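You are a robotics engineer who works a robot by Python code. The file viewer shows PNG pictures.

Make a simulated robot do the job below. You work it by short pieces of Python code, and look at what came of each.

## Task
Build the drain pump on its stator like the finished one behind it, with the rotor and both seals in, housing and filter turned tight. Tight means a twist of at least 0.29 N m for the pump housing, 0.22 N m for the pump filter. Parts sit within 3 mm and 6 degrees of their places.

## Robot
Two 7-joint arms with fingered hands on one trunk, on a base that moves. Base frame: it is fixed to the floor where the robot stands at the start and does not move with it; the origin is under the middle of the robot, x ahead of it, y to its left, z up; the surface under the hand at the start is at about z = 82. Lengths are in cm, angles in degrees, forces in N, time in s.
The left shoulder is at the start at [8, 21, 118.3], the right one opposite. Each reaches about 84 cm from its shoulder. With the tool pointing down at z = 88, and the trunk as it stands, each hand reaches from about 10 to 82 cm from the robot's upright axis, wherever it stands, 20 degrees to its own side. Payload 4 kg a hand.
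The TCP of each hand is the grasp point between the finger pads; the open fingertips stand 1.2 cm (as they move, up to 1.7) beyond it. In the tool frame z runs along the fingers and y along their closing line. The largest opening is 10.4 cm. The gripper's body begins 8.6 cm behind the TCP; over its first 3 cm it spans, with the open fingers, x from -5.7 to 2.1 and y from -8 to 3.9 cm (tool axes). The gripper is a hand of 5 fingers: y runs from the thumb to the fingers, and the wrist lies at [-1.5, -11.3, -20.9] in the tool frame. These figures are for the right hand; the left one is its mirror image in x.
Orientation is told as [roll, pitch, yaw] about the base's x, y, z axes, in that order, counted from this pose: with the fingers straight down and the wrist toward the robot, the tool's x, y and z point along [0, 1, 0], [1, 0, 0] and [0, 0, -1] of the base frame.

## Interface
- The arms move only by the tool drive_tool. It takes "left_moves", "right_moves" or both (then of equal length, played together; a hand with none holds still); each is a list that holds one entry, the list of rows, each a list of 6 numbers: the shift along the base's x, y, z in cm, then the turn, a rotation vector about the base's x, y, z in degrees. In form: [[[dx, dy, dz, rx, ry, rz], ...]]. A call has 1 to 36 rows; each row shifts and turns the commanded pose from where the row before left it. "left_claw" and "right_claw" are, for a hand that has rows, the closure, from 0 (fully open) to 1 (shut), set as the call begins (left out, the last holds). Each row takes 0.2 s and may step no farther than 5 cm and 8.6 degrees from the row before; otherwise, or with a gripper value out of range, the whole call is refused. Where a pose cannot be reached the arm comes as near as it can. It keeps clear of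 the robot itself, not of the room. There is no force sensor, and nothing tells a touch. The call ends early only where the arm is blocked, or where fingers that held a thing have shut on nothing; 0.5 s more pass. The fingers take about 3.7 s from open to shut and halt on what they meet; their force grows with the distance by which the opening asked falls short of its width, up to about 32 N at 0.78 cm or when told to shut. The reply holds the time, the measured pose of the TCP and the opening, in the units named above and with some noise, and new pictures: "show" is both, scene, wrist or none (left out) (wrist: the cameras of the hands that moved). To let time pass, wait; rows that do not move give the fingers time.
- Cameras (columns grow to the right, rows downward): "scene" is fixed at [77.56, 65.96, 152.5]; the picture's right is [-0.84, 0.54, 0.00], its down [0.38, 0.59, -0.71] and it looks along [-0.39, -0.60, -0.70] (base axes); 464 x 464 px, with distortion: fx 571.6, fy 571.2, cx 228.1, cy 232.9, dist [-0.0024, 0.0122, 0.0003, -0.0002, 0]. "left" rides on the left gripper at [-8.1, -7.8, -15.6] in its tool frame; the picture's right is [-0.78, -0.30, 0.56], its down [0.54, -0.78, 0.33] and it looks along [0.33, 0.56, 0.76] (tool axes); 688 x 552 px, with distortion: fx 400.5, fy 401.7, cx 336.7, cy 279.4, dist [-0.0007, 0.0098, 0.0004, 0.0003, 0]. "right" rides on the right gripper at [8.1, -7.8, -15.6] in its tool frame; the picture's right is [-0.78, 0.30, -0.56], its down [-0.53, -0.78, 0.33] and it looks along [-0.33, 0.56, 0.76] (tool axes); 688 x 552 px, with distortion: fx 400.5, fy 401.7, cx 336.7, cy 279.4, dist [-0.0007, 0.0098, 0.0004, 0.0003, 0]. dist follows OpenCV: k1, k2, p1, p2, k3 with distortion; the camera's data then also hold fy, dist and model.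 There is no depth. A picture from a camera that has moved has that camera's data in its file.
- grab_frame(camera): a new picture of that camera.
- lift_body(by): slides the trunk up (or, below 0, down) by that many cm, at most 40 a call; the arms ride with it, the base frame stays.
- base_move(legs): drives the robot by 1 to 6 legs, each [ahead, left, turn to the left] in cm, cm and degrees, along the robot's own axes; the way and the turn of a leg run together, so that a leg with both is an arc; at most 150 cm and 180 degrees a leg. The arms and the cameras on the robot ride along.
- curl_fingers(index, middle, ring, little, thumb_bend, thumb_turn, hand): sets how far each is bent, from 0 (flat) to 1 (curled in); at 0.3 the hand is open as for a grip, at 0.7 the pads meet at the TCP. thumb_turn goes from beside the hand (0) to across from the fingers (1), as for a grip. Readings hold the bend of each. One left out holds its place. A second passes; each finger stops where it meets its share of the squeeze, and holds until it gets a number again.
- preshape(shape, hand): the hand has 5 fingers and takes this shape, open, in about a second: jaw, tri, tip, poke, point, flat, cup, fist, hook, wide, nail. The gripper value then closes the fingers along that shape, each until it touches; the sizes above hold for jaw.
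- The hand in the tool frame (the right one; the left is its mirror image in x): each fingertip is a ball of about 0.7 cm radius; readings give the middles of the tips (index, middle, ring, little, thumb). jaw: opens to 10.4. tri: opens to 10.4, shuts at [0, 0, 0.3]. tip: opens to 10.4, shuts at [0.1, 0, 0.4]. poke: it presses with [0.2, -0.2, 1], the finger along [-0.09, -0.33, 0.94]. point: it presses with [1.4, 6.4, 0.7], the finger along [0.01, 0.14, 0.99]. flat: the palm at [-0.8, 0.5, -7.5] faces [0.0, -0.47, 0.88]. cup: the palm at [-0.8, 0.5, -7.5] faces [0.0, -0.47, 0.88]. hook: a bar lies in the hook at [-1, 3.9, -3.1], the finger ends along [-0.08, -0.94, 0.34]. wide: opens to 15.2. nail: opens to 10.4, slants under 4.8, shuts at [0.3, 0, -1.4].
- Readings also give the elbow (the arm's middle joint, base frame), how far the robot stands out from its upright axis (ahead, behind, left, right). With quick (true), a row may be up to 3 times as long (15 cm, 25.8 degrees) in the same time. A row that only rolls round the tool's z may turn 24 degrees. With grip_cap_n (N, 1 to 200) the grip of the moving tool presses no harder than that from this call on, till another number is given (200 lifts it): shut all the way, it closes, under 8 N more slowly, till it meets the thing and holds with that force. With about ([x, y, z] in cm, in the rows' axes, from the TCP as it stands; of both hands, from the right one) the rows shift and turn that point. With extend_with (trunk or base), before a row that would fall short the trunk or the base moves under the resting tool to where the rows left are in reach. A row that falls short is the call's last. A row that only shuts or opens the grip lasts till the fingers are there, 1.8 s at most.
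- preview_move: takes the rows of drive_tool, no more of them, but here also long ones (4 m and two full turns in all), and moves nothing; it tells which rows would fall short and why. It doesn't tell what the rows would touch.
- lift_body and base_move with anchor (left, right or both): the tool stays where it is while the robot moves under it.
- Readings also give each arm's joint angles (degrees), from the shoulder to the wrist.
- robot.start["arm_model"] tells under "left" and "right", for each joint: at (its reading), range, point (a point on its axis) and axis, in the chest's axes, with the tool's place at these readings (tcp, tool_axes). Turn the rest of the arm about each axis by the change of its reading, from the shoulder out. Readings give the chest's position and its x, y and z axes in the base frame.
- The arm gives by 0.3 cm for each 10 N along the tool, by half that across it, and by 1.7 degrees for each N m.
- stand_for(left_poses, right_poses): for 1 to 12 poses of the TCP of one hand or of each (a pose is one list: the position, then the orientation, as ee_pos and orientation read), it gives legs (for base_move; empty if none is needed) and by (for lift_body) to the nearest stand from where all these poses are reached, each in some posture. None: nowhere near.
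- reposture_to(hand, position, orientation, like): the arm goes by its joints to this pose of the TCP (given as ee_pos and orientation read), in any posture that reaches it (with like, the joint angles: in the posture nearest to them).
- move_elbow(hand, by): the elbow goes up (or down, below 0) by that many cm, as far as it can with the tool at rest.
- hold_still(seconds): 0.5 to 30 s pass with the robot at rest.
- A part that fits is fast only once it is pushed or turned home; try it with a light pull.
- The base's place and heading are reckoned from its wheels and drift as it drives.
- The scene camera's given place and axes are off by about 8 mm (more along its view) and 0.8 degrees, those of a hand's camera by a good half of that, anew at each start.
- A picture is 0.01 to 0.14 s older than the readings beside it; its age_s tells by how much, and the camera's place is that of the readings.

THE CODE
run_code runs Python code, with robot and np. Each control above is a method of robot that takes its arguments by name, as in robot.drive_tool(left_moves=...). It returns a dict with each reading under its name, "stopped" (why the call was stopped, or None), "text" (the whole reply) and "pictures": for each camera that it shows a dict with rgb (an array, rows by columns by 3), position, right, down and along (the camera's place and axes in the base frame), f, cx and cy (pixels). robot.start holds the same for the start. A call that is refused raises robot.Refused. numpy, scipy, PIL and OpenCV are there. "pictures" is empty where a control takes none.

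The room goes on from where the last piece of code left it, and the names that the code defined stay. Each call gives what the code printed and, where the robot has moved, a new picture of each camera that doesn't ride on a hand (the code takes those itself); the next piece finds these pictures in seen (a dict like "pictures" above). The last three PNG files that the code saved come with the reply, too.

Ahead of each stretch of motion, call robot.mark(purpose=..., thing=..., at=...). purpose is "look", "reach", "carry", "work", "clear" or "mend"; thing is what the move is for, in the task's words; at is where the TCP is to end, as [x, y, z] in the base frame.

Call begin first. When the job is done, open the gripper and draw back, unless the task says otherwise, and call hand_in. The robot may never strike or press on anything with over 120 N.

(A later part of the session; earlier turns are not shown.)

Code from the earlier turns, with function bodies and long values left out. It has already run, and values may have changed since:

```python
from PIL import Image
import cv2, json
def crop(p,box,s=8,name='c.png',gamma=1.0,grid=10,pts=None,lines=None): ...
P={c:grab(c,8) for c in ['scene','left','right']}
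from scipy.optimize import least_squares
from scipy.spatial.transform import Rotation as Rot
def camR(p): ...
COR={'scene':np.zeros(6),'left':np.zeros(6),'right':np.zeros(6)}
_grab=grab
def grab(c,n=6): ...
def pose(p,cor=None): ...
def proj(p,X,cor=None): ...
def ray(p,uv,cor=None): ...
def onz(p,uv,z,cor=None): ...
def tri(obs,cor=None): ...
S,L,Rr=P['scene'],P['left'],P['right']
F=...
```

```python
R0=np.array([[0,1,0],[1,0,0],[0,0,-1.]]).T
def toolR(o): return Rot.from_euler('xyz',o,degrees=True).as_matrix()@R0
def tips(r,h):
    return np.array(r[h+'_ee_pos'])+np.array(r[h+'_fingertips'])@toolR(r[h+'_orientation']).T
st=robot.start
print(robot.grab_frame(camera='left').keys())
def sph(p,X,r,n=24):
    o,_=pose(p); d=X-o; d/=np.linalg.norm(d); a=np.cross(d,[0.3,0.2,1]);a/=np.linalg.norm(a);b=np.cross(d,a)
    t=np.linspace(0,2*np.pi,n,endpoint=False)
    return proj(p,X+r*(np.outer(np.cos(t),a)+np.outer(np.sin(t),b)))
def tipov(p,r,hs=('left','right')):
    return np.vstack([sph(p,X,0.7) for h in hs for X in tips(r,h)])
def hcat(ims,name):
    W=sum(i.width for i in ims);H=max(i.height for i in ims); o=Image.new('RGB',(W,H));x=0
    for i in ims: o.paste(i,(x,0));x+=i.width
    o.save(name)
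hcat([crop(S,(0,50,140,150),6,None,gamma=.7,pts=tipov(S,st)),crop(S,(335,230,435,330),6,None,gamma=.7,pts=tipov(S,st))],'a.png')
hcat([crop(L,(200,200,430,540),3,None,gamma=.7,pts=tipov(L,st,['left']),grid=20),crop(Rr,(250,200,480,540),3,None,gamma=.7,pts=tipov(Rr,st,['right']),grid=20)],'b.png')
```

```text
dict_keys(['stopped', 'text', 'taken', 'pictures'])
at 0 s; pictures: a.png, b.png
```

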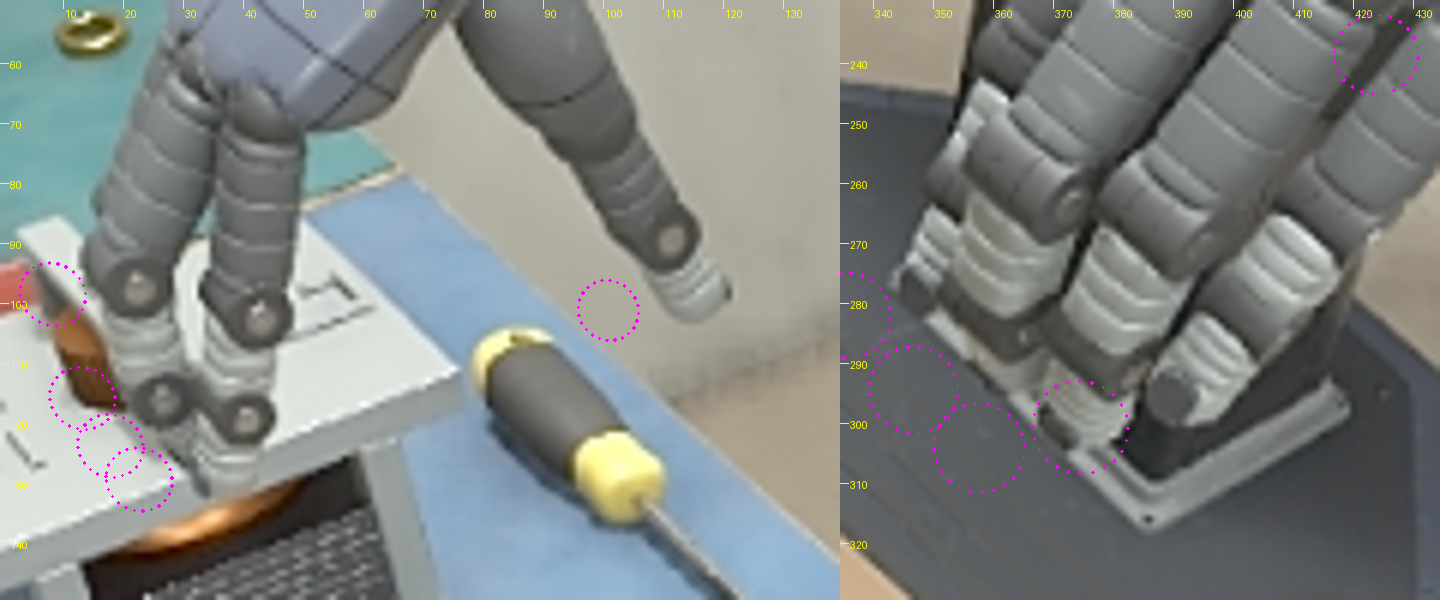

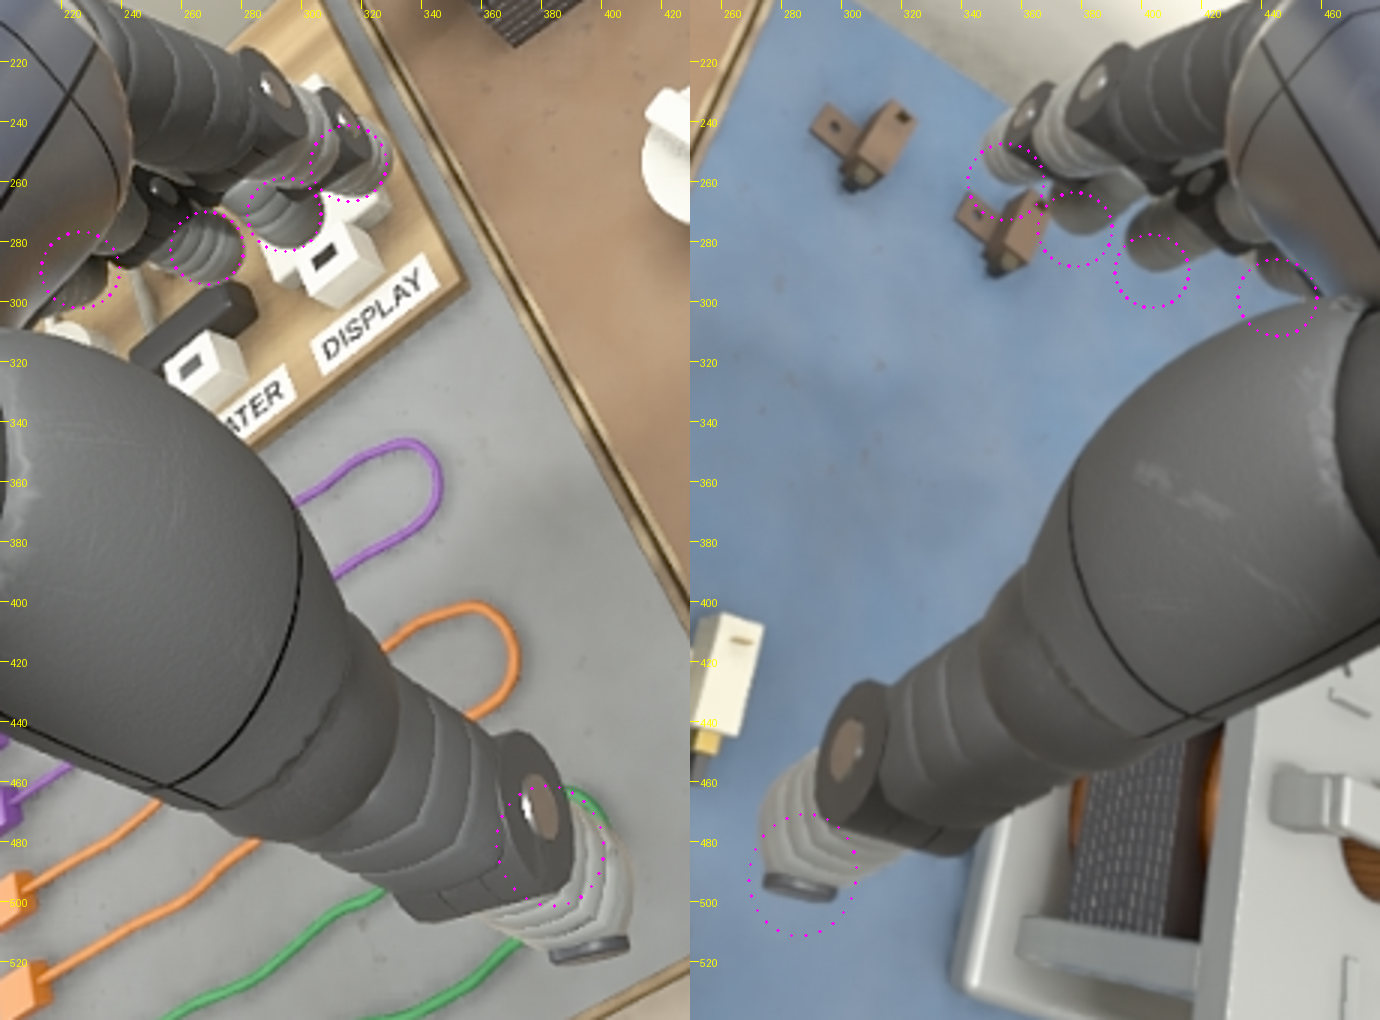

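```python
TJ=(np.array(st['right_fingertips'])+np.array(st['left_fingertips'])*[-1,1,1])/2
MIR={'right':np.array([1,1,1.]),'left':np.array([-1,1,1.])}
def w_(r,h,t): return np.array(r[h+'_ee_pos'])+toolR(r[h+'_orientation'])@(t*MIR[h])
# camera mount in tool frame, from start pictures
for h in ['left','right']:
    Rt=toolR(st[h+'_orientation']); print(h,Rt.T@(P[h]['position']-st[h+'_ee_pos']),(Rt.T@camR(P[h])).T.round(4).tolist())
for i in range(3):
    q=robot.grab_frame(camera='right'); print(q['pictures']['right']['position'],q['pictures']['right']['along'].tolist(),q['taken'])
KN=[(S,w_(st,'right',TJ[4]),(114.5,98),1),(S,w_(st,'right',TJ[0]),(36.8,126.5),1),(S,w_(st,'left',TJ[2]),(374,298),2),
(L,w_(st,'left',TJ[0]),(317.5,252.5),1.5),(L,w_(st,'left',TJ[1]),(295.3,269.5),1.5),(L,w_(st,'left',TJ[2]),(268.5,281.5),1.5),(L,w_(st,'left',TJ[4]),(391,496),3),
(Rr,w_(st,'right',TJ[0]),(360,248.5),1.5),(Rr,w_(st,'right',TJ[1]),(381.5,265),1.5),(Rr,w_(st,'right',TJ[2]),(406.5,277.5),1.5),(Rr,w_(st,'right',TJ[4]),(290,476),3)]
F['r2']=[(S,(121.5,311)),(Rr,(55.5,264)),(L,(641.0,68.5))]
F['r1']=[(S,(150,295)),(Rr,(18,312)),(L,(684.5,90.5))]
F['s1'][1]=(Rr,(238.7,422.2)); F['s2'][1]=(Rr,(206.2,514.3))
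F['tab1']=[(S,(210,291.8)),(L,(648.5,161.5))]
F['tab2']=[(S,(229.2,311.8)),(L,(596.5,197.8))]
F['tab3']=[(S,(202.3,328.3)),(L,(560.5,168.3))]
F['tab4']=[(S,(184.3,307.7)),(L,(607,132.8))]
F['v1']=[(Rr,(50.5,273)),(L,(677,29))]
F['v2']=[(Rr,(81.5,267)),(L,(681,8.7))]
SAMEZ=[['b1','b2'],['t1','t2','t3','t4'],['r1','r2'],['s1','s2'],['tab1','tab2','tab3','tab4'],['v1','v2','rot']]
def BA(verbose=True):
    keys=list(F); X0=np.array([tri(F[k])[0] for k in keys]); cams=['scene','left','right']
    def un(x): return {c:x[6*i:6*i+6] for i,c in enumerate(cams)},dict(zip(keys,x[18:].reshape(-1,3)))
    def res(x):
        cor,X=un(x); r=[]
        r+=list(cor['scene']/[.7,.7,1.2,.8,.8,.8])
        for h in cams[1:]: r+=list(cor[h]/[.4,.4,.6,.45,.45,.45])
        for k in keys:
            for p,uv in F[k]: r+=list((proj(p,X[k],cor)[0]-uv)/(0.5 if p['cam']=='scene' else 0.8))
        for p,Xk,uv,s in KN: r+=list((proj(p,Xk,cor)[0]-uv)/s)
        for g in SAMEZ:
            z=np.array([X[k][2] for k in g]); r+=list((z-z.mean())/0.03)
        return np.array(r)
    s=least_squares(res,np.r_[np.concatenate([COR[c] for c in cams]),X0.ravel()],loss='soft_l1',f_scale=2)
    cor,X=un(s.x); COR.update(cor)
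    sd=np.sqrt(np.diag(np.linalg.inv(s.jac.T@s.jac)))
    print(cor, 'cost',s.cost,len(s.fun)-len(s.x))
    if verbose:
        for i,k in enumerate(keys): print(k,X[k],sd[18+3*i:21+3*i],[np.round(proj(p,X[k])[0]-uv,1).tolist() for p,uv in F[k]])
        print([np.round(proj(p,Xk)[0]-uv,1).tolist() for p,Xk,uv,s_ in KN])
    return X
XF=BA()
```

```text
left [ -8.18  -7.96 -15.51] [[-0.7757, -0.2963, 0.5572], [0.535, -0.7771, 0.3316], [0.3347, 0.5553, 0.7613]]
right [  8.18  -7.61 -15.63] [[-0.7745, 0.299, -0.5575], [-0.5381, -0.7747, 0.3321], [-0.3326, 0.5572, 0.7609]]
[ 52.36   4.35 124.23] [0.5553, -0.3335, -0.7618] 
[ 52.36   4.35 124.23] [0.5553, -0.3335, -0.7618] 
[ 52.36   4.35 124.23] [0.5553, -0.3335, -0.7618] 
{'scene': array([-0.53, -0.06, -0.04, -0.58, -1.07,  0.71]), 'left': array([-0.2 ,  0.  ,  0.99, -0.1 ,  0.11,  0.42]), 'right': array([-0.01,  0.61, -0.06, -0.09, -0.56, -0.1 ])} cost 11.714401908257999 64
b1 [51.24 26.86 83.03] [0.14 0.11 0.26] [[0.3, 0.1], [0.1, -0.5]]
b2 [63.47 27.83 83.03] [0.17 0.12 0.26] [[-0.0, -0.0], [0.0, 0.1]]
bore [55.5  22.24 86.65] [0.13 0.11 0.24] [[0.0, 0.0], [0.0, -0.1]]
red [46.3  34.51 83.39] [0.14 0.11 0.29] [[-0.1, -0.0], [-0.1, 0.1]]
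green [45.95 41.31 83.48] [0.15 0.13 0.28] [[-0.1, -0.0], [-0.1, 0.3]]
t1 [49.36 30.36 82.24] [0.15 0.11 0.28] [[0.1, -0.1], [-0.2, -0.1]]
t2 [43.24 44.75 82.25] [0.16 0.14 0.28] [[0.0, 0.1], [0.3, -0.0]]
t3 [48.15 45.18 82.25] [0.16 0.14 0.28] [[0.0, 0.1], [0.3, -0.1]]
t4 [44.46 29.92 82.24] [0.14 0.12 0.28] [[-0.1, -0.2], [-0.2, 0.1]]
r1 [59.84 12.09 83.91] [0.14 0.15 0.25] [[-0.6, -0.0], [-0.3, 0.5], [-0.1, 0.3]]
r2 [64.74 12.48 83.91] [0.15 0.15 0.25] [[-0.2, -0.0], [-0.4, 0.1], [0.0, -0.2]]
can [63.05  2.9  87.58] [0.13 0.15 0.24] [[0.1, 0.0], [0.1, -0.1]]
rot [62.53  9.79 88.83] [0.13 0.14 0.21] [[0.3, 0.2], [0.4, -0.1]]
s1 [60.07 -9.35 82.39] [0.16 0.27 0.38] [[0.2, -0.0], [0.2, -0.1]]
s2 [ 51.8  -10.14  82.39] [0.17 0.27 0.38] [[0.0, 0.0], [0.0, 0.0]]
tab1 [53.46 19.86 88.3 ] [0.12 0.11 0.21] [[-0.0, 0.1], [0.1, 0.1]]
tab2 [53.09 24.35 88.3 ] [0.12 0.1  0.21] [[-0.2, 0.0], [0.1, 0.4]]
tab3 [57.59 24.69 88.29] [0.13 0.1  0.2 ] [[0.2, -0.0], [-0.1, -0.5]]
tab4 [57.94 20.22 88.29] [0.13 0.11 0.2 ] [[-0.2, -0.3], [-0.2, 0.4]]
v1 [62.42 11.3  88.82] [0.13 0.14 0.21] [[-0.2, -0.4], [0.4, -0.1]]
v2 [63.96  9.93 88.83] [0.14 0.14 0.21] [[0.1, 0.0], [-0.0, 0.1]]
[[-0.3, -0.4], [0.3, 0.5], [1.6, -0.7], [0.3, -0.5], [-0.6, -0.1], [-0.5, 1.1], [0.3, -3.2], [-0.8, 0.3], [-0.1, 0.6], [0.7, 0.8], [0.7, -2.3]]
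at 0 s; pictures: none, as the robot has not moved
```

```python
from scipy.ndimage import map_coordinates, gaussian_filter
def circ(x,y,z,r,n=48):
    t=np.linspace(0,2*np.pi,n,endpoint=False); return np.c_[x+r*np.cos(t),y+r*np.sin(t),np.full(n,z)]
def fitc(obs,x0,fix={}):
    # obs: list of (pic, pixel list) on one horizontal circle
    idx=[i for i in range(4) if i not in fix]
    def full(v):
        q=np.array(x0,float); q[idx]=v
        for i in fix:q[i]=fix[i]
        return q
    def res(v):
        q=full(v); return np.concatenate([np.linalg.norm(np.atleast_2d(onz(p,uv,q[2]))[:,:2]-q[:2],axis=1)-q[3] for p,uv in obs])
    s=least_squares(res,np.array(x0,float)[idx]); return full(s.x),np.abs(s.fun).max().round(2)
def px(box,s,pts): return [(box[0]+x/s-.5,box[1]+y/s-.5) for x,y in pts]
bS=(70,195);bR=(0,250);bL=(400,210);bS2=(215,325);bL2=(500,90);bL3=(290,100)
print('can flange',fitc([(Rr,px(bR,5,[(577,390),(760,233),(934,395),(755,556)])),(S,px(bS,6,[(86,375),(311,355),(200,450)]))],[63,2.9,87,2.8]))
print('can boss',fitc([(Rr,px(bR,5,[(648,385),(770,269),(891,380),(770,493)])),(S,px(bS,6,[(119,345),(267,330),(195,393)]))],[63,2.9,87,2.8]))
print('can bore',fitc([(Rr,px(bR,5,[(710,380),(772,320),(835,378),(772,436)])),(S,px(bS,6,[(155,342),(228,333),(192,365),(192,311)]))],[63,2.9,87,2.8]))
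print('can fl bottom',fitc([(S,px(bS,6,[(200,468)]))],[63,2.9,87,2.8],{0:63.05,1:2.9,3:2.9}))
print('rot disc',fitc([(Rr,px(bR,5,[(229,185),(350,88),(472,185),(350,284)])),(S,px(bS,6,[(257,497),(389,485),(325,545)]))],[62.5,9.8,88,1.6]))
print('rot shaft',fitc([(S,px(bS,6,[(305,590),(384,585),(345,622)]))],[62.5,9.8,88,1.6],{2:83.9}))
print('hous top',fitc([(Rr,px(bR,5,[(30,818),(180,858),(251,1000),(200,1160),(30,1293)])),(S,px(bS,6,[(571,168),(788,155),(682,240)]))],[50,5,90,2.6]))
print('hous lip',fitc([(Rr,px(bR,5,[(20,863),(145,905),(197,1010),(150,1145),(20,1250)])),(S,px(bS,6,[(592,160),(764,145),(680,212)]))],[50,5,90,2.6]))
print('hous bore',fitc([(Rr,px(bR,5,[(20,882),(130,922),(173,1015),(130,1135),(20,1226)])),(S,px(bS,6,[(600,157),(754,146),(678,204),(678,98)]))],[50,5,90,2.6]))
print('hous bottom',fitc([(S,px(bS,6,[(598,375),(640,426),(700,438),(770,412),(803,355)]))],[50,5,82,2.6],{2:82}))
print('stator bore',fitc([(L,px(bL2,7,[(608,615),(745,510),(845,580),(710,686)])),(S,px(bS,6,[(773,735),(877,728),(825,689),(825,773)]))],[55,22,87,1.2]))
print('red out',fitc([(L,px(bL,6,[(675,760),(840,615),(1015,775),(850,921)])),(S,px(bS2,7,[(548,250),(670,145),(792,255),(675,359)]))],[46,34,83,2.2]))
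print('red in',fitc([(L,px(bL,6,[(700,760),(840,640),(989,775),(850,895)])),(S,px(bS2,7,[(569,250),(670,166),(772,255),(675,338)]))],[46,34,83,2.2]))
print('green out',fitc([(L,px(bL,6,[(288,980),(465,809),(649,995),(475,1168)])),(S,px(bS2,7,[(757,490),(900,361),(1067,510),(925,642)]))],[46,41,83,2.2]))
print('green in',fitc([(L,px(bL,6,[(318,980),(465,839),(616,995),(475,1136)])),(S,px(bS2,7,[(784,490),(900,386),(1041,510),(925,616)]))],[46,41,83,2.2]))
print('filter cap',fitc([(L,px(bL,6,[(84,260),(265,88),(400,210),(220,390)])),(S,px(bS2,7,[(91,625),(240,473),(422,625),(255,778)]))],[58,38,86,2.6]))
print('filter bottom',fitc([(L,px(bL,6,[(245,398),(310,424),(390,385),(425,310)])),(S,px(bS2,7,[(175,812),(260,847),(345,805)]))],[58,38,82,1.8]))
for a,b in [((158,668),(90,167)),((212,705),(0,0)),((356,512),(278,295))]: pass
print('bar',tri([(S,px(bS2,7,[(155,667)])[0]),(L,px(bL,6,[(133,113)])[0])]))
print('bar',tri([(S,px(bS2,7,[(212,708)])[0]),(L,px(bL,6,[(88,169)])[0])]))
print('bar',tri([(S,px(bS2,7,[(359,505)])[0]),(L,px(bL,6,[(280,297)])[0])]))
print('bar',tri([(S,px(bS2,7,[(303,462)])[0]),(L,px(bL,6,[(328,237)])[0])]))
print('sample stator bottom',onz(L,px(bL3,9,[(735,1046),(1025,840)]),82))
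```

```text
can flange (array([63.09,  2.89, 86.42,  2.92]), np.float64(0.05))
can boss (array([63.03,  2.89, 87.5 ,  1.94]), np.float64(0.04))
can bore (array([63.05,  2.89, 87.55,  0.98]), np.float64(0.04))
can fl bottom (array([63.05,  2.9 , 85.71,  2.9 ]), np.float64(0.0))
rot disc (array([62.54,  9.82, 87.69,  1.63]), np.float64(0.03))
rot shaft (array([62.56,  9.81, 83.9 ,  1.02]), np.float64(0.0))
hous top (array([50.29,  6.43, 89.85,  2.88]), np.float64(0.07))
hous lip (array([50.29,  6.42, 90.29,  2.3 ]), np.float64(0.09))
hous bore (array([50.32,  6.41, 90.3 ,  2.05]), np.float64(0.07))
hous bottom (array([50.21,  6.3 , 82.  ,  2.87]), np.float64(0.03))
stator bore (array([55.49, 22.27, 86.7 ,  1.24]), np.float64(0.03))
red out (array([46.35, 34.55, 83.56,  2.41]), np.float64(0.04))
red in (array([46.34, 34.54, 83.53,  2.  ]), np.float64(0.03))
green out (array([46.  , 41.32, 83.7 ,  2.89]), np.float64(0.02))
green in (array([45.99, 41.33, 83.67,  2.39]), np.float64(0.02))
filter cap (array([58.53, 37.88, 86.61,  2.91]), np.float64(0.04))
filter bottom (array([58.57, 37.91, 82.09,  2.01]), np.float64(0.04))
bar (array([60.93, 38.2 , 88.11]), [array([-0.3, -0.2]), array([-0.2,  0.3])])
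bar (array([60.51, 39.37, 88.09]), [array([-0.1, -0.1]), array([-0. ,  0.1])])
bar (array([56.2 , 37.64, 88.01]), [array([0.1, 0. ]), array([ 0. , -0.1])])
bar (array([56.59, 36.45, 88.14]), [array([0., 0.]), array([ 0., -0.])])
sample stator bottom [[71.85 43.94 82.  ]
 [71.71 38.58 82.  ]]
at 0 s; pictures: none, as the robot has not moved
```

```python
AM=st['arm_model']
def fk(h,q,r):
    m=AM[h]; Rm=np.eye(3); t=np.zeros(3)
    for i in range(7):
        a=np.array(m['axis'][i]);a/=np.linalg.norm(a); p0=np.array(m['point'][i]); Ri=Rot.from_rotvec(a*np.radians(q[i]-m['at'][i])).as_matrix()
        t=t+Rm@(p0-Ri@p0); Rm=Rm@Ri
    C=np.array(r['chest axes']).T
    return np.array(r['chest position'])+C@(Rm@m['tcp']+t), C@Rm@np.array(m['tool_axes']).T
for h in ['left','right']:
    print(fk(h,st[h+'_joint angles'],st)[0],st[h+'_ee_pos'])
    for z in [89,96]:
      for sg in [1,-1]:
        d=np.array([55.5,22.3,z])-st[h+'_ee_pos']
        rows=[list(d)+[0,0,0]]+[[0,0,0,0,0,sg*15]]*11
        r=robot.preview_move(**{h+'_moves':[rows]})
        print(h,z,sg,r['text'][:700])
```

```text
[ 42.48  41.28 109.83] [42.89, 41.49, 109.63]
left 89 1 every row is in reach
left fingertips at the last pose, as now bent (base frame): [[49.8, 24.3, 88.8], [49.3, 22.6, 88.7], [48.8, 21.0, 89.1], [48.7, 19.5, 91.0], [61.0, 20.7, 88.9]]
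left 89 -1 every row is in reach
left fingertips at the last pose, as now bent (base frame): [[49.5, 21.3, 88.8], [49.9, 19.6, 88.7], [50.2, 17.9, 89.1], [50.9, 16.6, 91.0], [61.0, 23.7, 88.9]]
left 96 1 every row is in reach
left fingertips at the last pose, as now bent (base frame): [[49.8, 24.3, 95.8], [49.3, 22.6, 95.7], [48.8, 21.0, 96.1], [48.7, 19.5, 98.0], [61.0, 20.7, 95.9]]
left 96 -1 every row is in reach
left fingertips at the last pose, as now bent (base frame): [[49.5, 21.3, 95.8], [49.9, 19.6, 95.7], [50.2, 17.9, 96.1], [50.9, 16.6, 98.0], [61.0, 23.7, 95.9]]
[ 59.67  -4.01 108.86] [59.93, -3.84, 108.59]
right 89 1 right hand would fall short: row 8, 9, 10, 11, 12 (row 8: joint 4 at its end (1 is at the shoulder); short by 0.2 cm and 8.0 degrees; no clear posture reaches the last pose from here; it does with the base 14.1 cm ahead and 14.1 to the left; with extend_with the robot looks for a place from which the rows are in reach)
right fingertips at the last pose, as now bent (base frame): [[49.7, 23.1, 88.9], [50.0, 24.7, 88.8], [50.5, 26.4, 89.2], [51.1, 27.8, 91.1], [61.2, 20.6, 89.0]]
right 89 -1 right hand would fall short: row 3, 4, 5, 6, 7, 8, 9, 10, 11, 12 (row 3: joint 4 at its end (1 is at the shoulder); short by 0.1 cm and 4.0 degrees; no clear posture reaches the last pose from here; it does with the base 14.1 cm ahead and 14.1 to the left and the trunk moved by -15.0; with extend_with the robot looks for a place from which the rows are in reach)
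right fingertips at the last pose, as now bent (base frame): [[50.0, 20.1, 88.9], [49.5, 21.7, 88.8], [49.0, 23.3, 89.2], [48.8, 24.8, 91.1], [61.2, 23.7, 89.0]]
right 96 1 right hand would fall short: row 8, 9, 10, 11, 12 (row 8: joint 4 at its end (1 is at the shoulder); short by 0.1 cm and 6.0 degrees; no clear posture reaches the last pose from here; it does with the base 14.1 cm ahead and 14.1 to the left; with extend_with the robot looks for a place from which the rows are in reach)
right fingertips at the last pose, as now bent (base frame): [[49.7, 23.1, 95.9], [50.0, 24.7, 95.8], [50.5, 26.4, 96.2], [51.1, 27.8, 98.1], [61.2, 20.6, 96.0]]
right 96 -1 right hand would fall short: row 4, 5, 6, 7, 8, 9, 10, 11, 12 (row 4: joint 4 at its end (1 is at the shoulder); short by 0.2 cm and 16.0 degrees; no clear posture reaches the last pose from here; it does with the base 14.1 cm ahead and 14.1 to the left; with extend_with the robot looks for a place from which the rows are in reach)
right fingertips at the last pose, as now bent (base frame): [[50.0, 20.1, 95.9], [49.5, 21.7, 95.8], [49.0, 23.3, 96.2], [48.8, 24.8, 98.1], [61.2, 23.7, 96.0]]
at 0 s; pictures: scene
```

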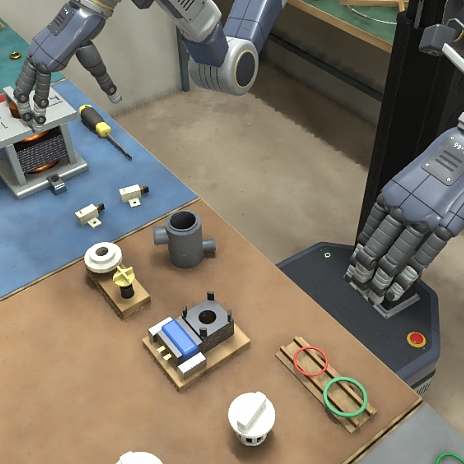

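```python
CMD={h:{'p':np.array(st[h+'_ee_pos'],float),'yaw':0.0} for h in ['left','right']}
LAST=st
def show(r,h):
    print('t',r['time_s'],'stop',r['stopped'],'| pos',r[h+'_ee_pos'],'cmd',CMD[h]['p'],round(CMD[h]['yaw'],2),'ori',r[h+'_orientation'],'w',r[h+'_gripper_width'])
    print('   tips',r[h+'_fingertips'],'bend',r[h+'_bend'],'q',r[h+'_joint angles'],'chest',r['chest position'])
def rows_for(h,wps,v=3.0,w=7.5,blend=3.0,nmin=2):
    Q=np.array([list(CMD[h]['p'])+[CMD[h]['yaw']]]+[list(x) for x in wps],float)
    sc=np.array([1/v,1/v,1/v,1/w]); pts=[Q[0]]
    for i in range(1,len(Q)-1):
        a,b,c=Q[i-1],Q[i],Q[i+1]
        la=max(np.linalg.norm((b-a)[:3]),1e-6);lc=max(np.linalg.norm((c-b)[:3]),1e-6)
        p0=b+(a-b)*min(blend/la,.45);p2=b+(c-b)*min(blend/lc,.45)
        for t in np.linspace(0,1,9): pts.append((1-t)**2*p0+2*t*(1-t)*b+t*t*p2)
    pts.append(Q[-1]); pts=np.array(pts); d=np.diff(pts,axis=0)*sc
    s=np.r_[0,np.cumsum(np.maximum(np.linalg.norm(d[:,:3],axis=1),abs(d[:,3]))+1e-9)]
    n=max(nmin,int(np.ceil(s[-1]+1.8)))
    wt=np.ones(n)
    if n>=3: wt[0]=wt[-1]=.35
    if n>=5: wt[1]=wt[-2]=.75
    ss=np.r_[0,np.cumsum(wt)]/wt.sum()*s[-1]
    X=np.array([np.interp(ss,s,pts[:,k]) for k in range(4)]).T; D=np.diff(X,axis=0)
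    return [[float(a),float(b),float(c),0.,0.,float(y)] for a,b,c,y in D]
def drive(rows,claw={},**kw):
    global LAST
    n=max(len(x) for x in rows.values()); args=dict(kw)
    for h,x in rows.items():
        args[h+'_moves']=[x+[[0.]*6]*(n-len(x))]
        if claw.get(h) is not None: args[h+'_claw']=float(claw[h])
    r=robot.drive_tool(**args); LAST=r
    for h,x in rows.items():
        s=np.sum(x,0); CMD[h]['p']=CMD[h]['p']+s[:3]; CMD[h]['yaw']+=s[5]; show(r,h)
    if r['stopped']: print(r['text'])
    return r
def go(h,wps,claw=None,v=3.0,w=7.5,blend=3.0,nmin=2,**kw):
    return drive({h:rows_for(h,wps,v,w,blend,nmin)},{h:claw},**kw)
def op(wd): return 1-wd/10.4
robot.mark(purpose='reach',thing='rotor can',at=[63.05,3.1,88.3])
r=robot.preshape(shape='tri',hand='right'); show(r,'right')
r=go('right',[[63.03,3.1,94,4.5]],claw=op(6.0)); print(r['text'])
r1=r; R1=grab('right'); S1=grab('scene')
crop(R1,(0,0,688,552),2,'a.png',grid=50,pts=np.vstack([tipov(R1,r,['right']),proj(R1,circ(63.05,2.89,87.55,1.94)),proj(R1,circ(63.05,2.89,86.45,2.9)),proj(R1,circ(62.54,9.82,87.69,1.63))]))
crop(S1,(40,160,180,320),7,'b.png',pts=tipov(S1,r,['right']))
```

```text
t 0.9 stop None | pos [59.92, -3.81, 108.56] cmd [ 59.93  -3.84 108.59] 0.0 ori [-0.1, 0.1, -0.1] w 10.21
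   tips [[0.8, 5.73, 0.3], [-0.85, 5.89, 0.38], [-2.55, -0.79, -5.0], [-3.57, -1.07, -5.55], [-0.01, -5.83, 0.19]] bend [0.31, 0.3, 0.92, 0.92, 0.3, 0.97] q [-25.5, 66.9, 7.0, 76.3, -19.6, -106.2, 9.0] chest [0.27, 0.14, 118.34]
t 3.8 stop None | pos [62.95, 2.88, 94.31] cmd [63.03  3.1  94.  ] 4.5 ori [-0.1, -0.1, 4.2] w 5.95
   tips [[0.75, 3.59, 0.4], [-0.87, 3.72, 0.37], [-2.56, -0.7, -5.56], [-3.6, -0.83, -6.18], [0.05, -3.77, 0.32]] bend [0.47, 0.47, 0.95, 0.96, 0.47, 1.0] q [-29.6, 54.4, 6.3, 64.6, -17.2, -83.1, 16.5] chest [0.27, 0.15, 118.34]
time_s: 3.8
left_ee_pos: [42.88, 41.51, 109.62]
left_orientation: [-0.1, 0.1, 0.0]
left_gripper_width: 10.38
left_shape: jaw
left_bend: [0.3, 0.3, 0.3, 0.3, 0.3, 0.97]
left_fingertips: [[-0.59, 5.81, 0.28], [1.12, 5.85, 0.42], [2.77, 6.01, 0.05], [4.27, 5.72, -1.86], [-0.06, -5.88, 0.15]]
left_joint angles: [65.0, 64.2, -26.0, 103.1, 57.0, -115.5, 1.4]
left_elbow: [18.18, 44.86, 103.88]
right_ee_pos: [62.95, 2.88, 94.31]
right_orientation: [-0.1, -0.1, 4.2]
right_gripper_width: 5.95
right_shape: tri
right_bend: [0.47, 0.47, 0.95, 0.96, 0.47, 1.0]
right_fingertips: [[0.75, 3.59, 0.4], [-0.87, 3.72, 0.37], [-2.56, -0.7, -5.56], [-3.6, -0.83, -6.18], [0.05, -3.77, 0.32]]
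right_joint angles: [-29.6, 54.4, 6.3, 64.6, -17.2, -83.1, 16.5]
right_elbow: [28.03, -9.46, 99.2]
right joints allow a turn about the tool's z of: [70.0, -90.0]
trunk travel left (down, up): [-55.8, 28.2]
robot x, y, heading: [0.02, 0.18, 0.0]
stands out: [70.0, 27.0, 52.1, 29.6]
chest position: [0.27, 0.15, 118.34]
chest axes: [[1.0, 0.0, -0.0026], [0.0, 1.0, -0.0016], [0.0026, 0.0016, 1.0]]
at 4 s; pictures: scene, a.png, b.png
```

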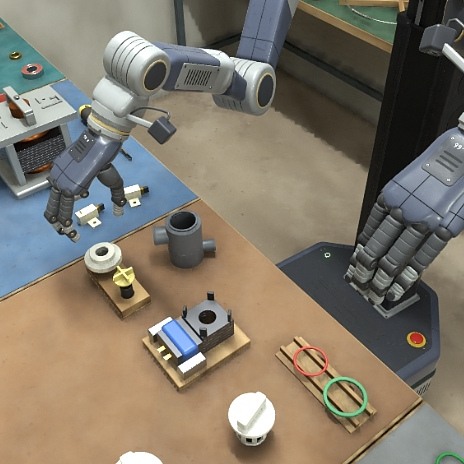

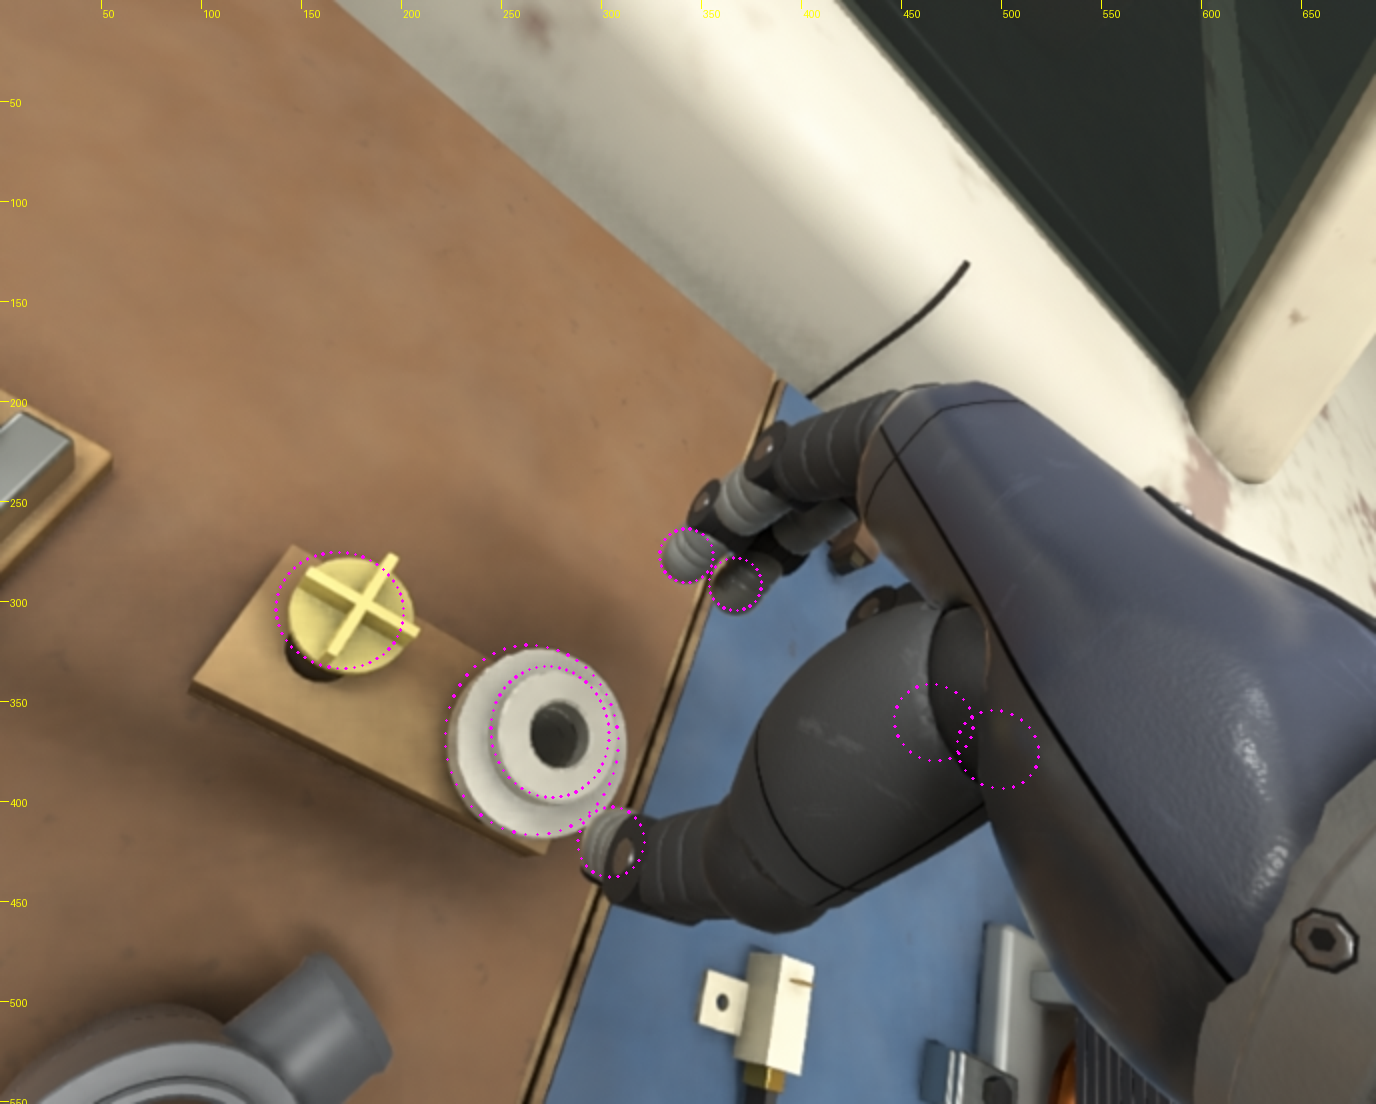

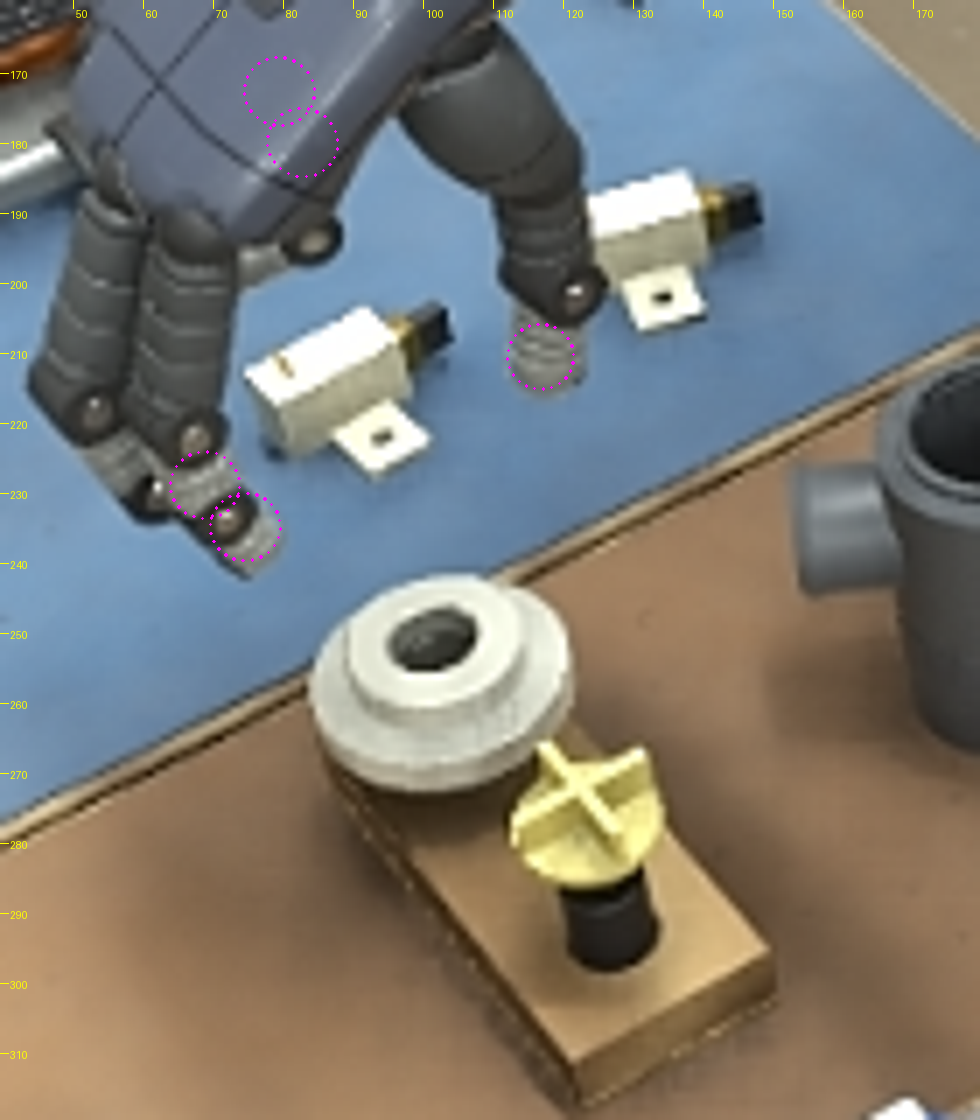

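```python
def mount(p,r):
    h=p['cam'];Rt=toolR(r[h+'_orientation']); print('mount',Rt.T@(p['position']-r[h+'_ee_pos']),(Rt.T@camR(p)).T.round(4).tolist(),'fk',fk(h,r[h+'_joint angles'],r)[0])
mount(R1,r1)
crop(R1,(0,190,230,370),6,'a.png')
crop(R1,(200,250,420,530),5,'b.png',gamma=.8)
crop(S,(135,310,180,350),20,'c.png')
```

```text
mount [  8.02  -7.59 -15.61] [[-0.7766, 0.298, -0.5551], [-0.5356, -0.7763, 0.3324], [-0.3318, 0.5555, 0.7625]] fk [62.75  2.75 94.56]
at 4 s; pictures: a.png, b.png, c.png
```

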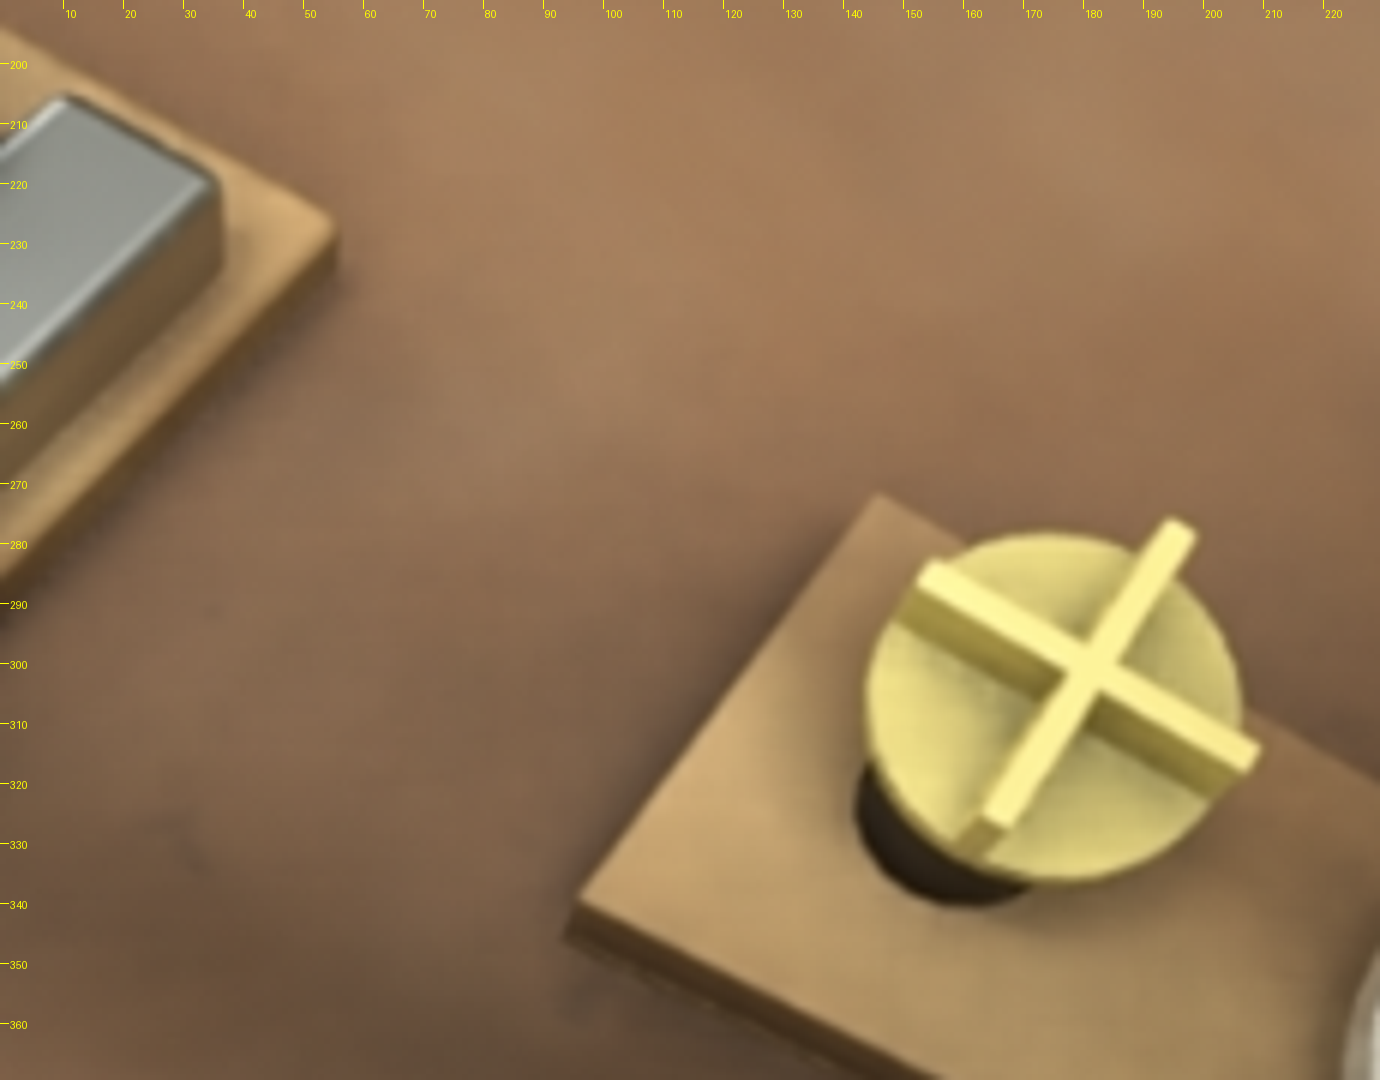

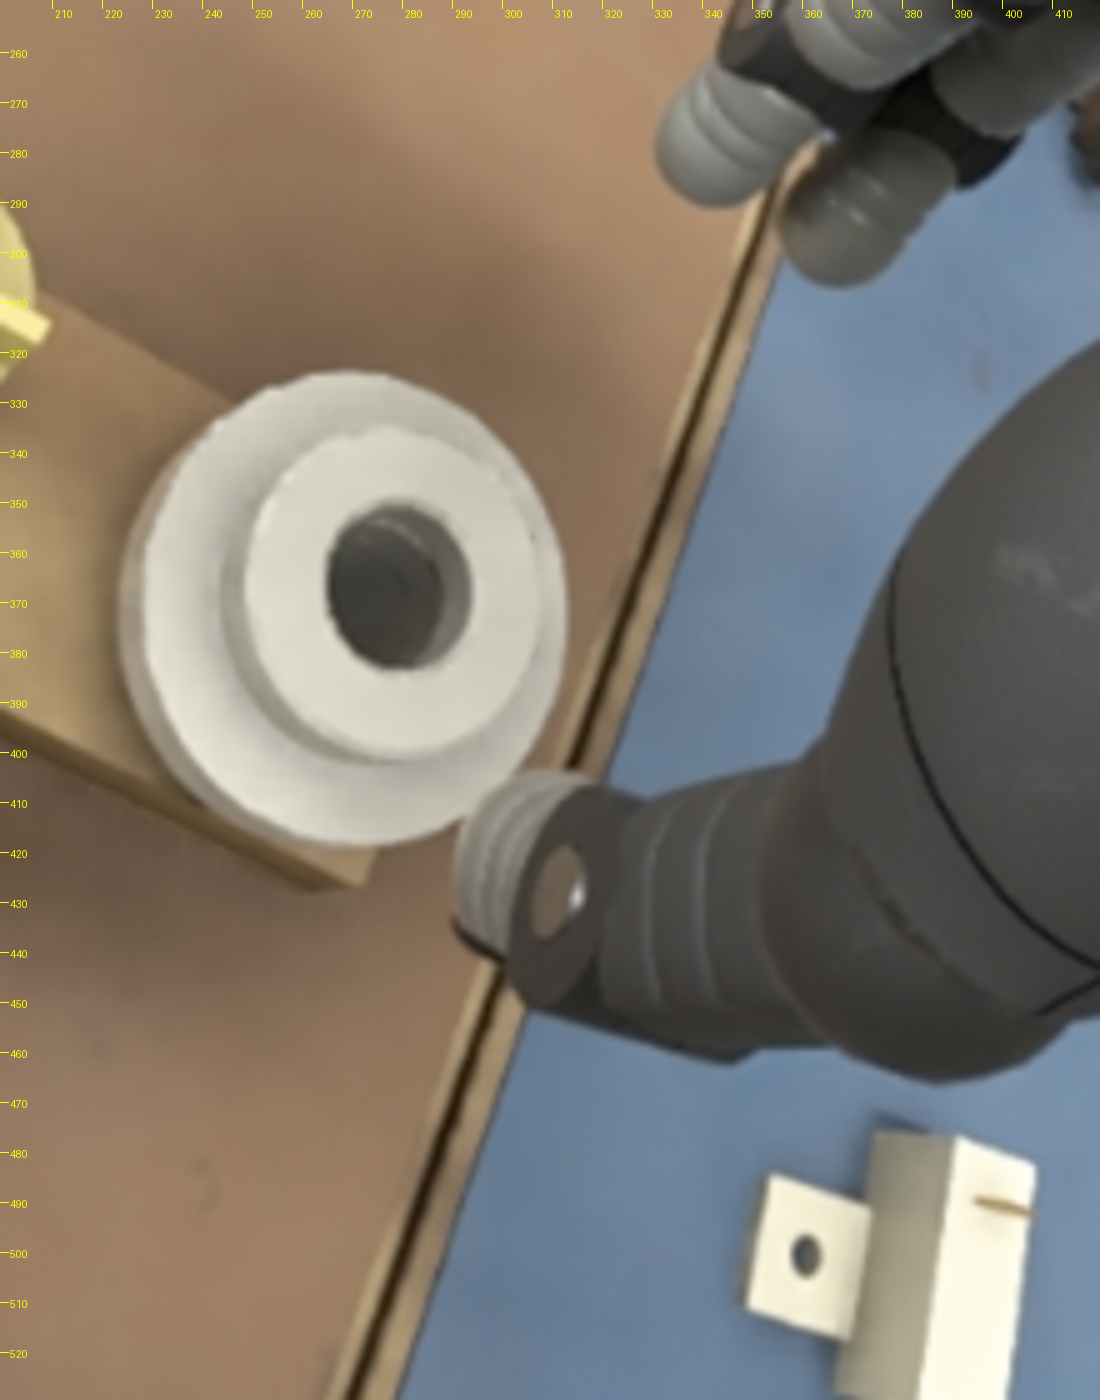

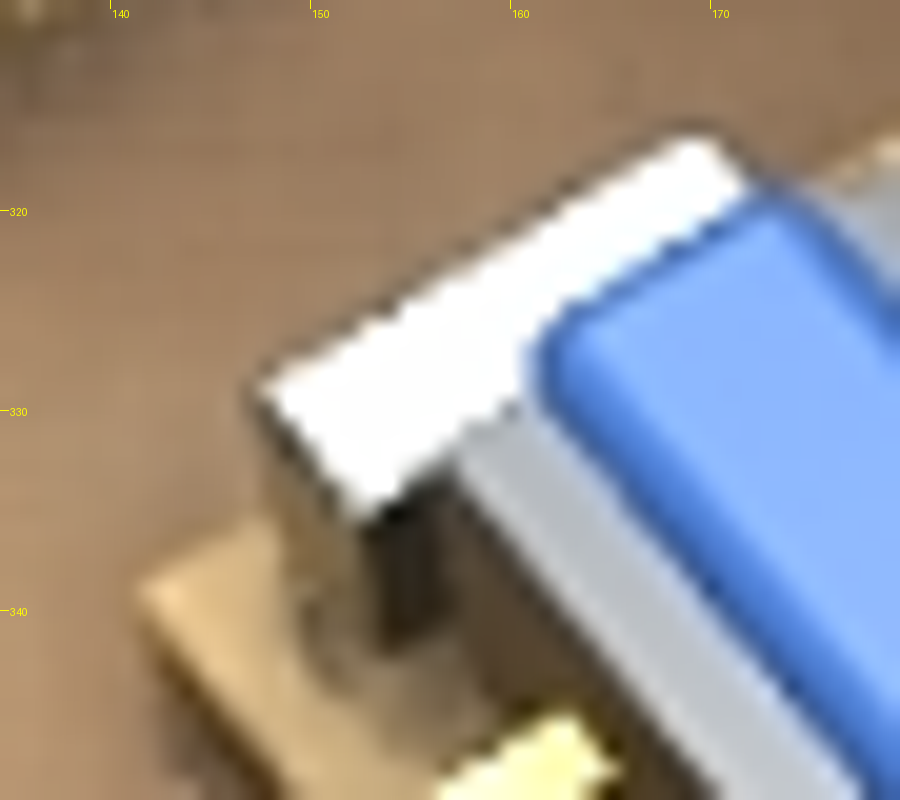

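```python
a=lambda x,y:(R1,px((0,190),6,[(x,y)])[0]); b=lambda x,y:(R1,px((200,250),5,[(x,y)])[0])
F['r1'].append(a(577,897));F['r2'].append(a(878,491));F['rot'].append(a(1092,669));F['v1'].append(a(932,577));F['v2'].append(a(1178,532))
F['can'].append(b(400,584));F['s1'].append(b(806,1255))
F['r3']=[b(363,885),(Rr,px(bR,5,[(801,602)])[0])]
F['b3']=[a(342,227),(S,px((135,310),20,[(128,587)])[0])]
F['blk']=[a(217,180),(S,px((135,310),20,[(250,385)])[0]),(L,px(bL2,7,[(642,147)])[0])]
SAMEZ[0].append('b3');SAMEZ[2].append('r3')
T=tips(r1,'right')
KN+=[(R1,T[0],b(721,140)[1],1.2),(R1,T[1],b(841,222)[1],1.2),(R1,T[4],b(535,860)[1],2.5),(S1,T[4],px((40,160),7,[(546,362)])[0],1),(S1,T[0],px((40,160),7,[(250,537)])[0],1)]
def pose(p,cor=None):
    cor=cor or COR
    k=cor[p['cam']]+cor.get(id(p),0)
    if '_R' not in p: p['_R']=camR(p)
    R=p['_R']; return p['position']+R@k[:3], R@cv2.Rodrigues(np.radians(k[3:]))[0]
def BA(verbose=True):
    keys=list(F); X0=np.array([tri(F[k])[0] for k in keys]); cams=['scene','left','right']
    ids=sorted({id(p) for k in keys for p,_ in F[k] if p['cam']!='scene'}); al=cams+ids; n=6*len(al)
    def un(x): return {c:x[6*i:6*i+6] for i,c in enumerate(al)},dict(zip(keys,x[n:].reshape(-1,3)))
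    def res(x):
        cor,X=un(x); r=[]
        r+=list(cor['scene']/[.7,.7,1.2,.8,.8,.8])
        for h in cams[1:]: r+=list(cor[h]/[.4,.4,.6,.45,.45,.45])
        for h in ids: r+=list(cor[h]/[.04,.04,.04,.06,.06,.06])
        for k in keys:
            for p,uv in F[k]: r+=list((proj(p,X[k],cor)[0]-uv)/(0.4 if p['cam']=='scene' else 0.6))
        for p,Xk,uv,s in KN: r+=list((proj(p,Xk,cor)[0]-uv)/s)
        for g in SAMEZ:
            z=np.array([X[k][2] for k in g]); r+=list((z-z.mean())/0.03)
        return np.array(r)
    s=least_squares(res,np.r_[np.concatenate([COR.get(c,np.zeros(6)) for c in al]),X0.ravel()],loss='soft_l1',f_scale=2,max_nfev=25)
    cor,X=un(s.x); COR.update(cor)
    sd=np.sqrt(np.diag(np.linalg.inv(s.jac.T@s.jac)))
    print(list(cor.values()), 'cost',s.cost,len(s.fun)-len(s.x))
    if verbose:
        for i,k in enumerate(keys): print(k,X[k],sd[n+3*i:n+3+3*i],[np.round(proj(p,X[k])[0]-uv,1).tolist() for p,uv in F[k]])
        print([np.round(proj(p,Xk)[0]-uv,1).tolist() for p,Xk,uv,s_ in KN])
    return X
XF=BA()
B1=(200,250)
print('can flange',fitc([(Rr,px(bR,5,[(577,390),(760,233),(934,395),(755,556)])),(S,px(bS,6,[(86,375),(311,355),(200,450)])),(R1,px(B1,5,[(142,620),(350,371),(567,620),(360,845),(200,440),(225,790)]))],[63,2.9,87,2.8]))
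print('can boss',fitc([(Rr,px(bR,5,[(648,385),(770,269),(891,380),(770,493)])),(S,px(bS,6,[(119,345),(267,330),(195,393)])),(R1,px(B1,5,[(245,590),(385,426),(541,590),(400,758)]))],[63,2.9,87,2.8]))
print('rot disc',fitc([(Rr,px(bR,5,[(229,185),(350,88),(472,185),(350,284)])),(S,px(bS,6,[(257,497),(389,485),(325,545)])),(R1,px((0,190),6,[(872,700),(1050,532),(1243,715),(1060,877)]))],[62.5,9.8,88,1.6]))
```

```text
[array([-0.49, -0.15, -0.08, -0.61, -1.17,  1.  ]), array([-0.27,  0.1 ,  1.04,  0.19,  0.33,  0.36]), array([-0.25,  0.53, -0.09, -0.21, -0.02, -0.27]), array([-0.03, -0.01, -0.02,  0.03, -0.04, -0.01]), array([-0.  ,  0.  ,  0.  ,  0.  ,  0.01,  0.01]), array([ 0.02,  0.02,  0.02, -0.03,  0.04,  0.01])] cost 23.018200785825222 95
b1 [51.33 26.7  82.91] [0.1  0.08 0.14] [[0.3, 0.1], [0.1, -0.4]]
b2 [63.6  27.62 82.92] [0.11 0.08 0.14] [[-0.1, 0.1], [0.2, 0.2]]
bore [55.58 22.06 86.58] [0.09 0.07 0.15] [[0.0, 0.0], [0.0, -0.0]]
red [46.4  34.38 83.25] [0.1  0.08 0.18] [[-0.0, -0.0], [-0.0, 0.1]]
green [46.06 41.2  83.33] [0.12 0.09 0.19] [[-0.1, -0.0], [-0.1, 0.2]]
t1 [49.45 30.2  82.09] [0.1  0.08 0.17] [[0.1, -0.1], [-0.1, -0.1]]
t2 [43.37 44.65 82.09] [0.13 0.11 0.17] [[0.1, 0.1], [0.2, -0.1]]
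t3 [48.29 45.07 82.09] [0.13 0.1  0.17] [[0.1, 0.1], [0.3, -0.1]]
t4 [44.55 29.78 82.09] [0.1  0.09 0.17] [[-0.0, -0.2], [-0.2, 0.0]]
r1 [59.92 11.85 83.88] [0.08 0.08 0.14] [[-0.8, -0.2], [-0.3, 0.4], [-0.3, 0.4], [0.1, 0.1]]
r2 [64.84 12.22 83.87] [0.09 0.07 0.14] [[-0.3, -0.1], [-0.1, -0.1], [0.0, -0.1], [-0.3, 0.2]]
can [63.09  2.7  87.61] [0.08 0.08 0.14] [[0.2, 0.0], [0.2, -0.0], [-0.0, -0.1]]
rot [62.56  9.58 88.85] [0.07 0.07 0.12] [[0.4, -0.0], [0.4, 0.0], [-0.0, -0.2]]
s1 [60.09 -9.64 82.37] [0.1  0.14 0.2 ] [[0.2, -0.0], [0.0, 0.3], [0.1, -0.4]]
s2 [ 51.84 -10.38  82.37] [0.11 0.13 0.2 ] [[-0.1, 0.0], [-0.1, 0.1]]
tab1 [53.52 19.69 88.24] [0.08 0.07 0.12] [[-0.1, 0.1], [0.1, 0.1]]
tab2 [53.17 24.21 88.24] [0.08 0.07 0.12] [[-0.2, -0.0], [0.0, 0.3]]
tab3 [57.67 24.53 88.23] [0.09 0.07 0.12] [[0.2, -0.0], [-0.1, -0.4]]
tab4 [58.01 20.04 88.23] [0.08 0.07 0.12] [[-0.2, -0.3], [-0.1, 0.4]]
v1 [62.45 11.08 88.84] [0.08 0.07 0.12] [[-0.1, -0.3], [0.6, 0.0], [-0.0, -0.2]]
v2 [64.03  9.7  88.86] [0.08 0.07 0.12] [[0.7, -0.2], [-0.3, 0.1], [-0.4, 0.4]]
r3 [60.86 -0.04 83.87] [0.09 0.09 0.14] [[-0.0, 0.1], [0.0, -0.1]]
b3 [64.41 17.7  82.91] [0.09 0.08 0.14] [[0.0, -0.1], [0.1, -0.1]]
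blk [63.34 18.09 84.95] [0.09 0.07 0.14] [[-0.2, 0.1], [-0.0, 0.3], [0.2, -0.5]]
[[-0.3, 0.5], [0.6, 1.8], [2.4, -0.9], [0.0, -0.5], [-1.0, 0.1], [-1.0, 1.3], [0.8, -2.6], [-1.0, 0.5], [-0.5, 0.9], [0.1, 1.1], [1.5, -2.1], [0.5, 1.1], [0.6, -1.1], [0.9, -0.1], [-0.1, -0.0], [0.2, -0.5]]
can flange (array([63.16,  2.63, 86.43,  2.91]), np.float64(0.08))
can boss (array([63.07,  2.68, 87.54,  1.96]), np.float64(0.05))
rot disc (array([62.61,  9.59, 87.67,  1.62]), np.float64(0.06))
at 4 s; pictures: none, as the robot has not moved
```

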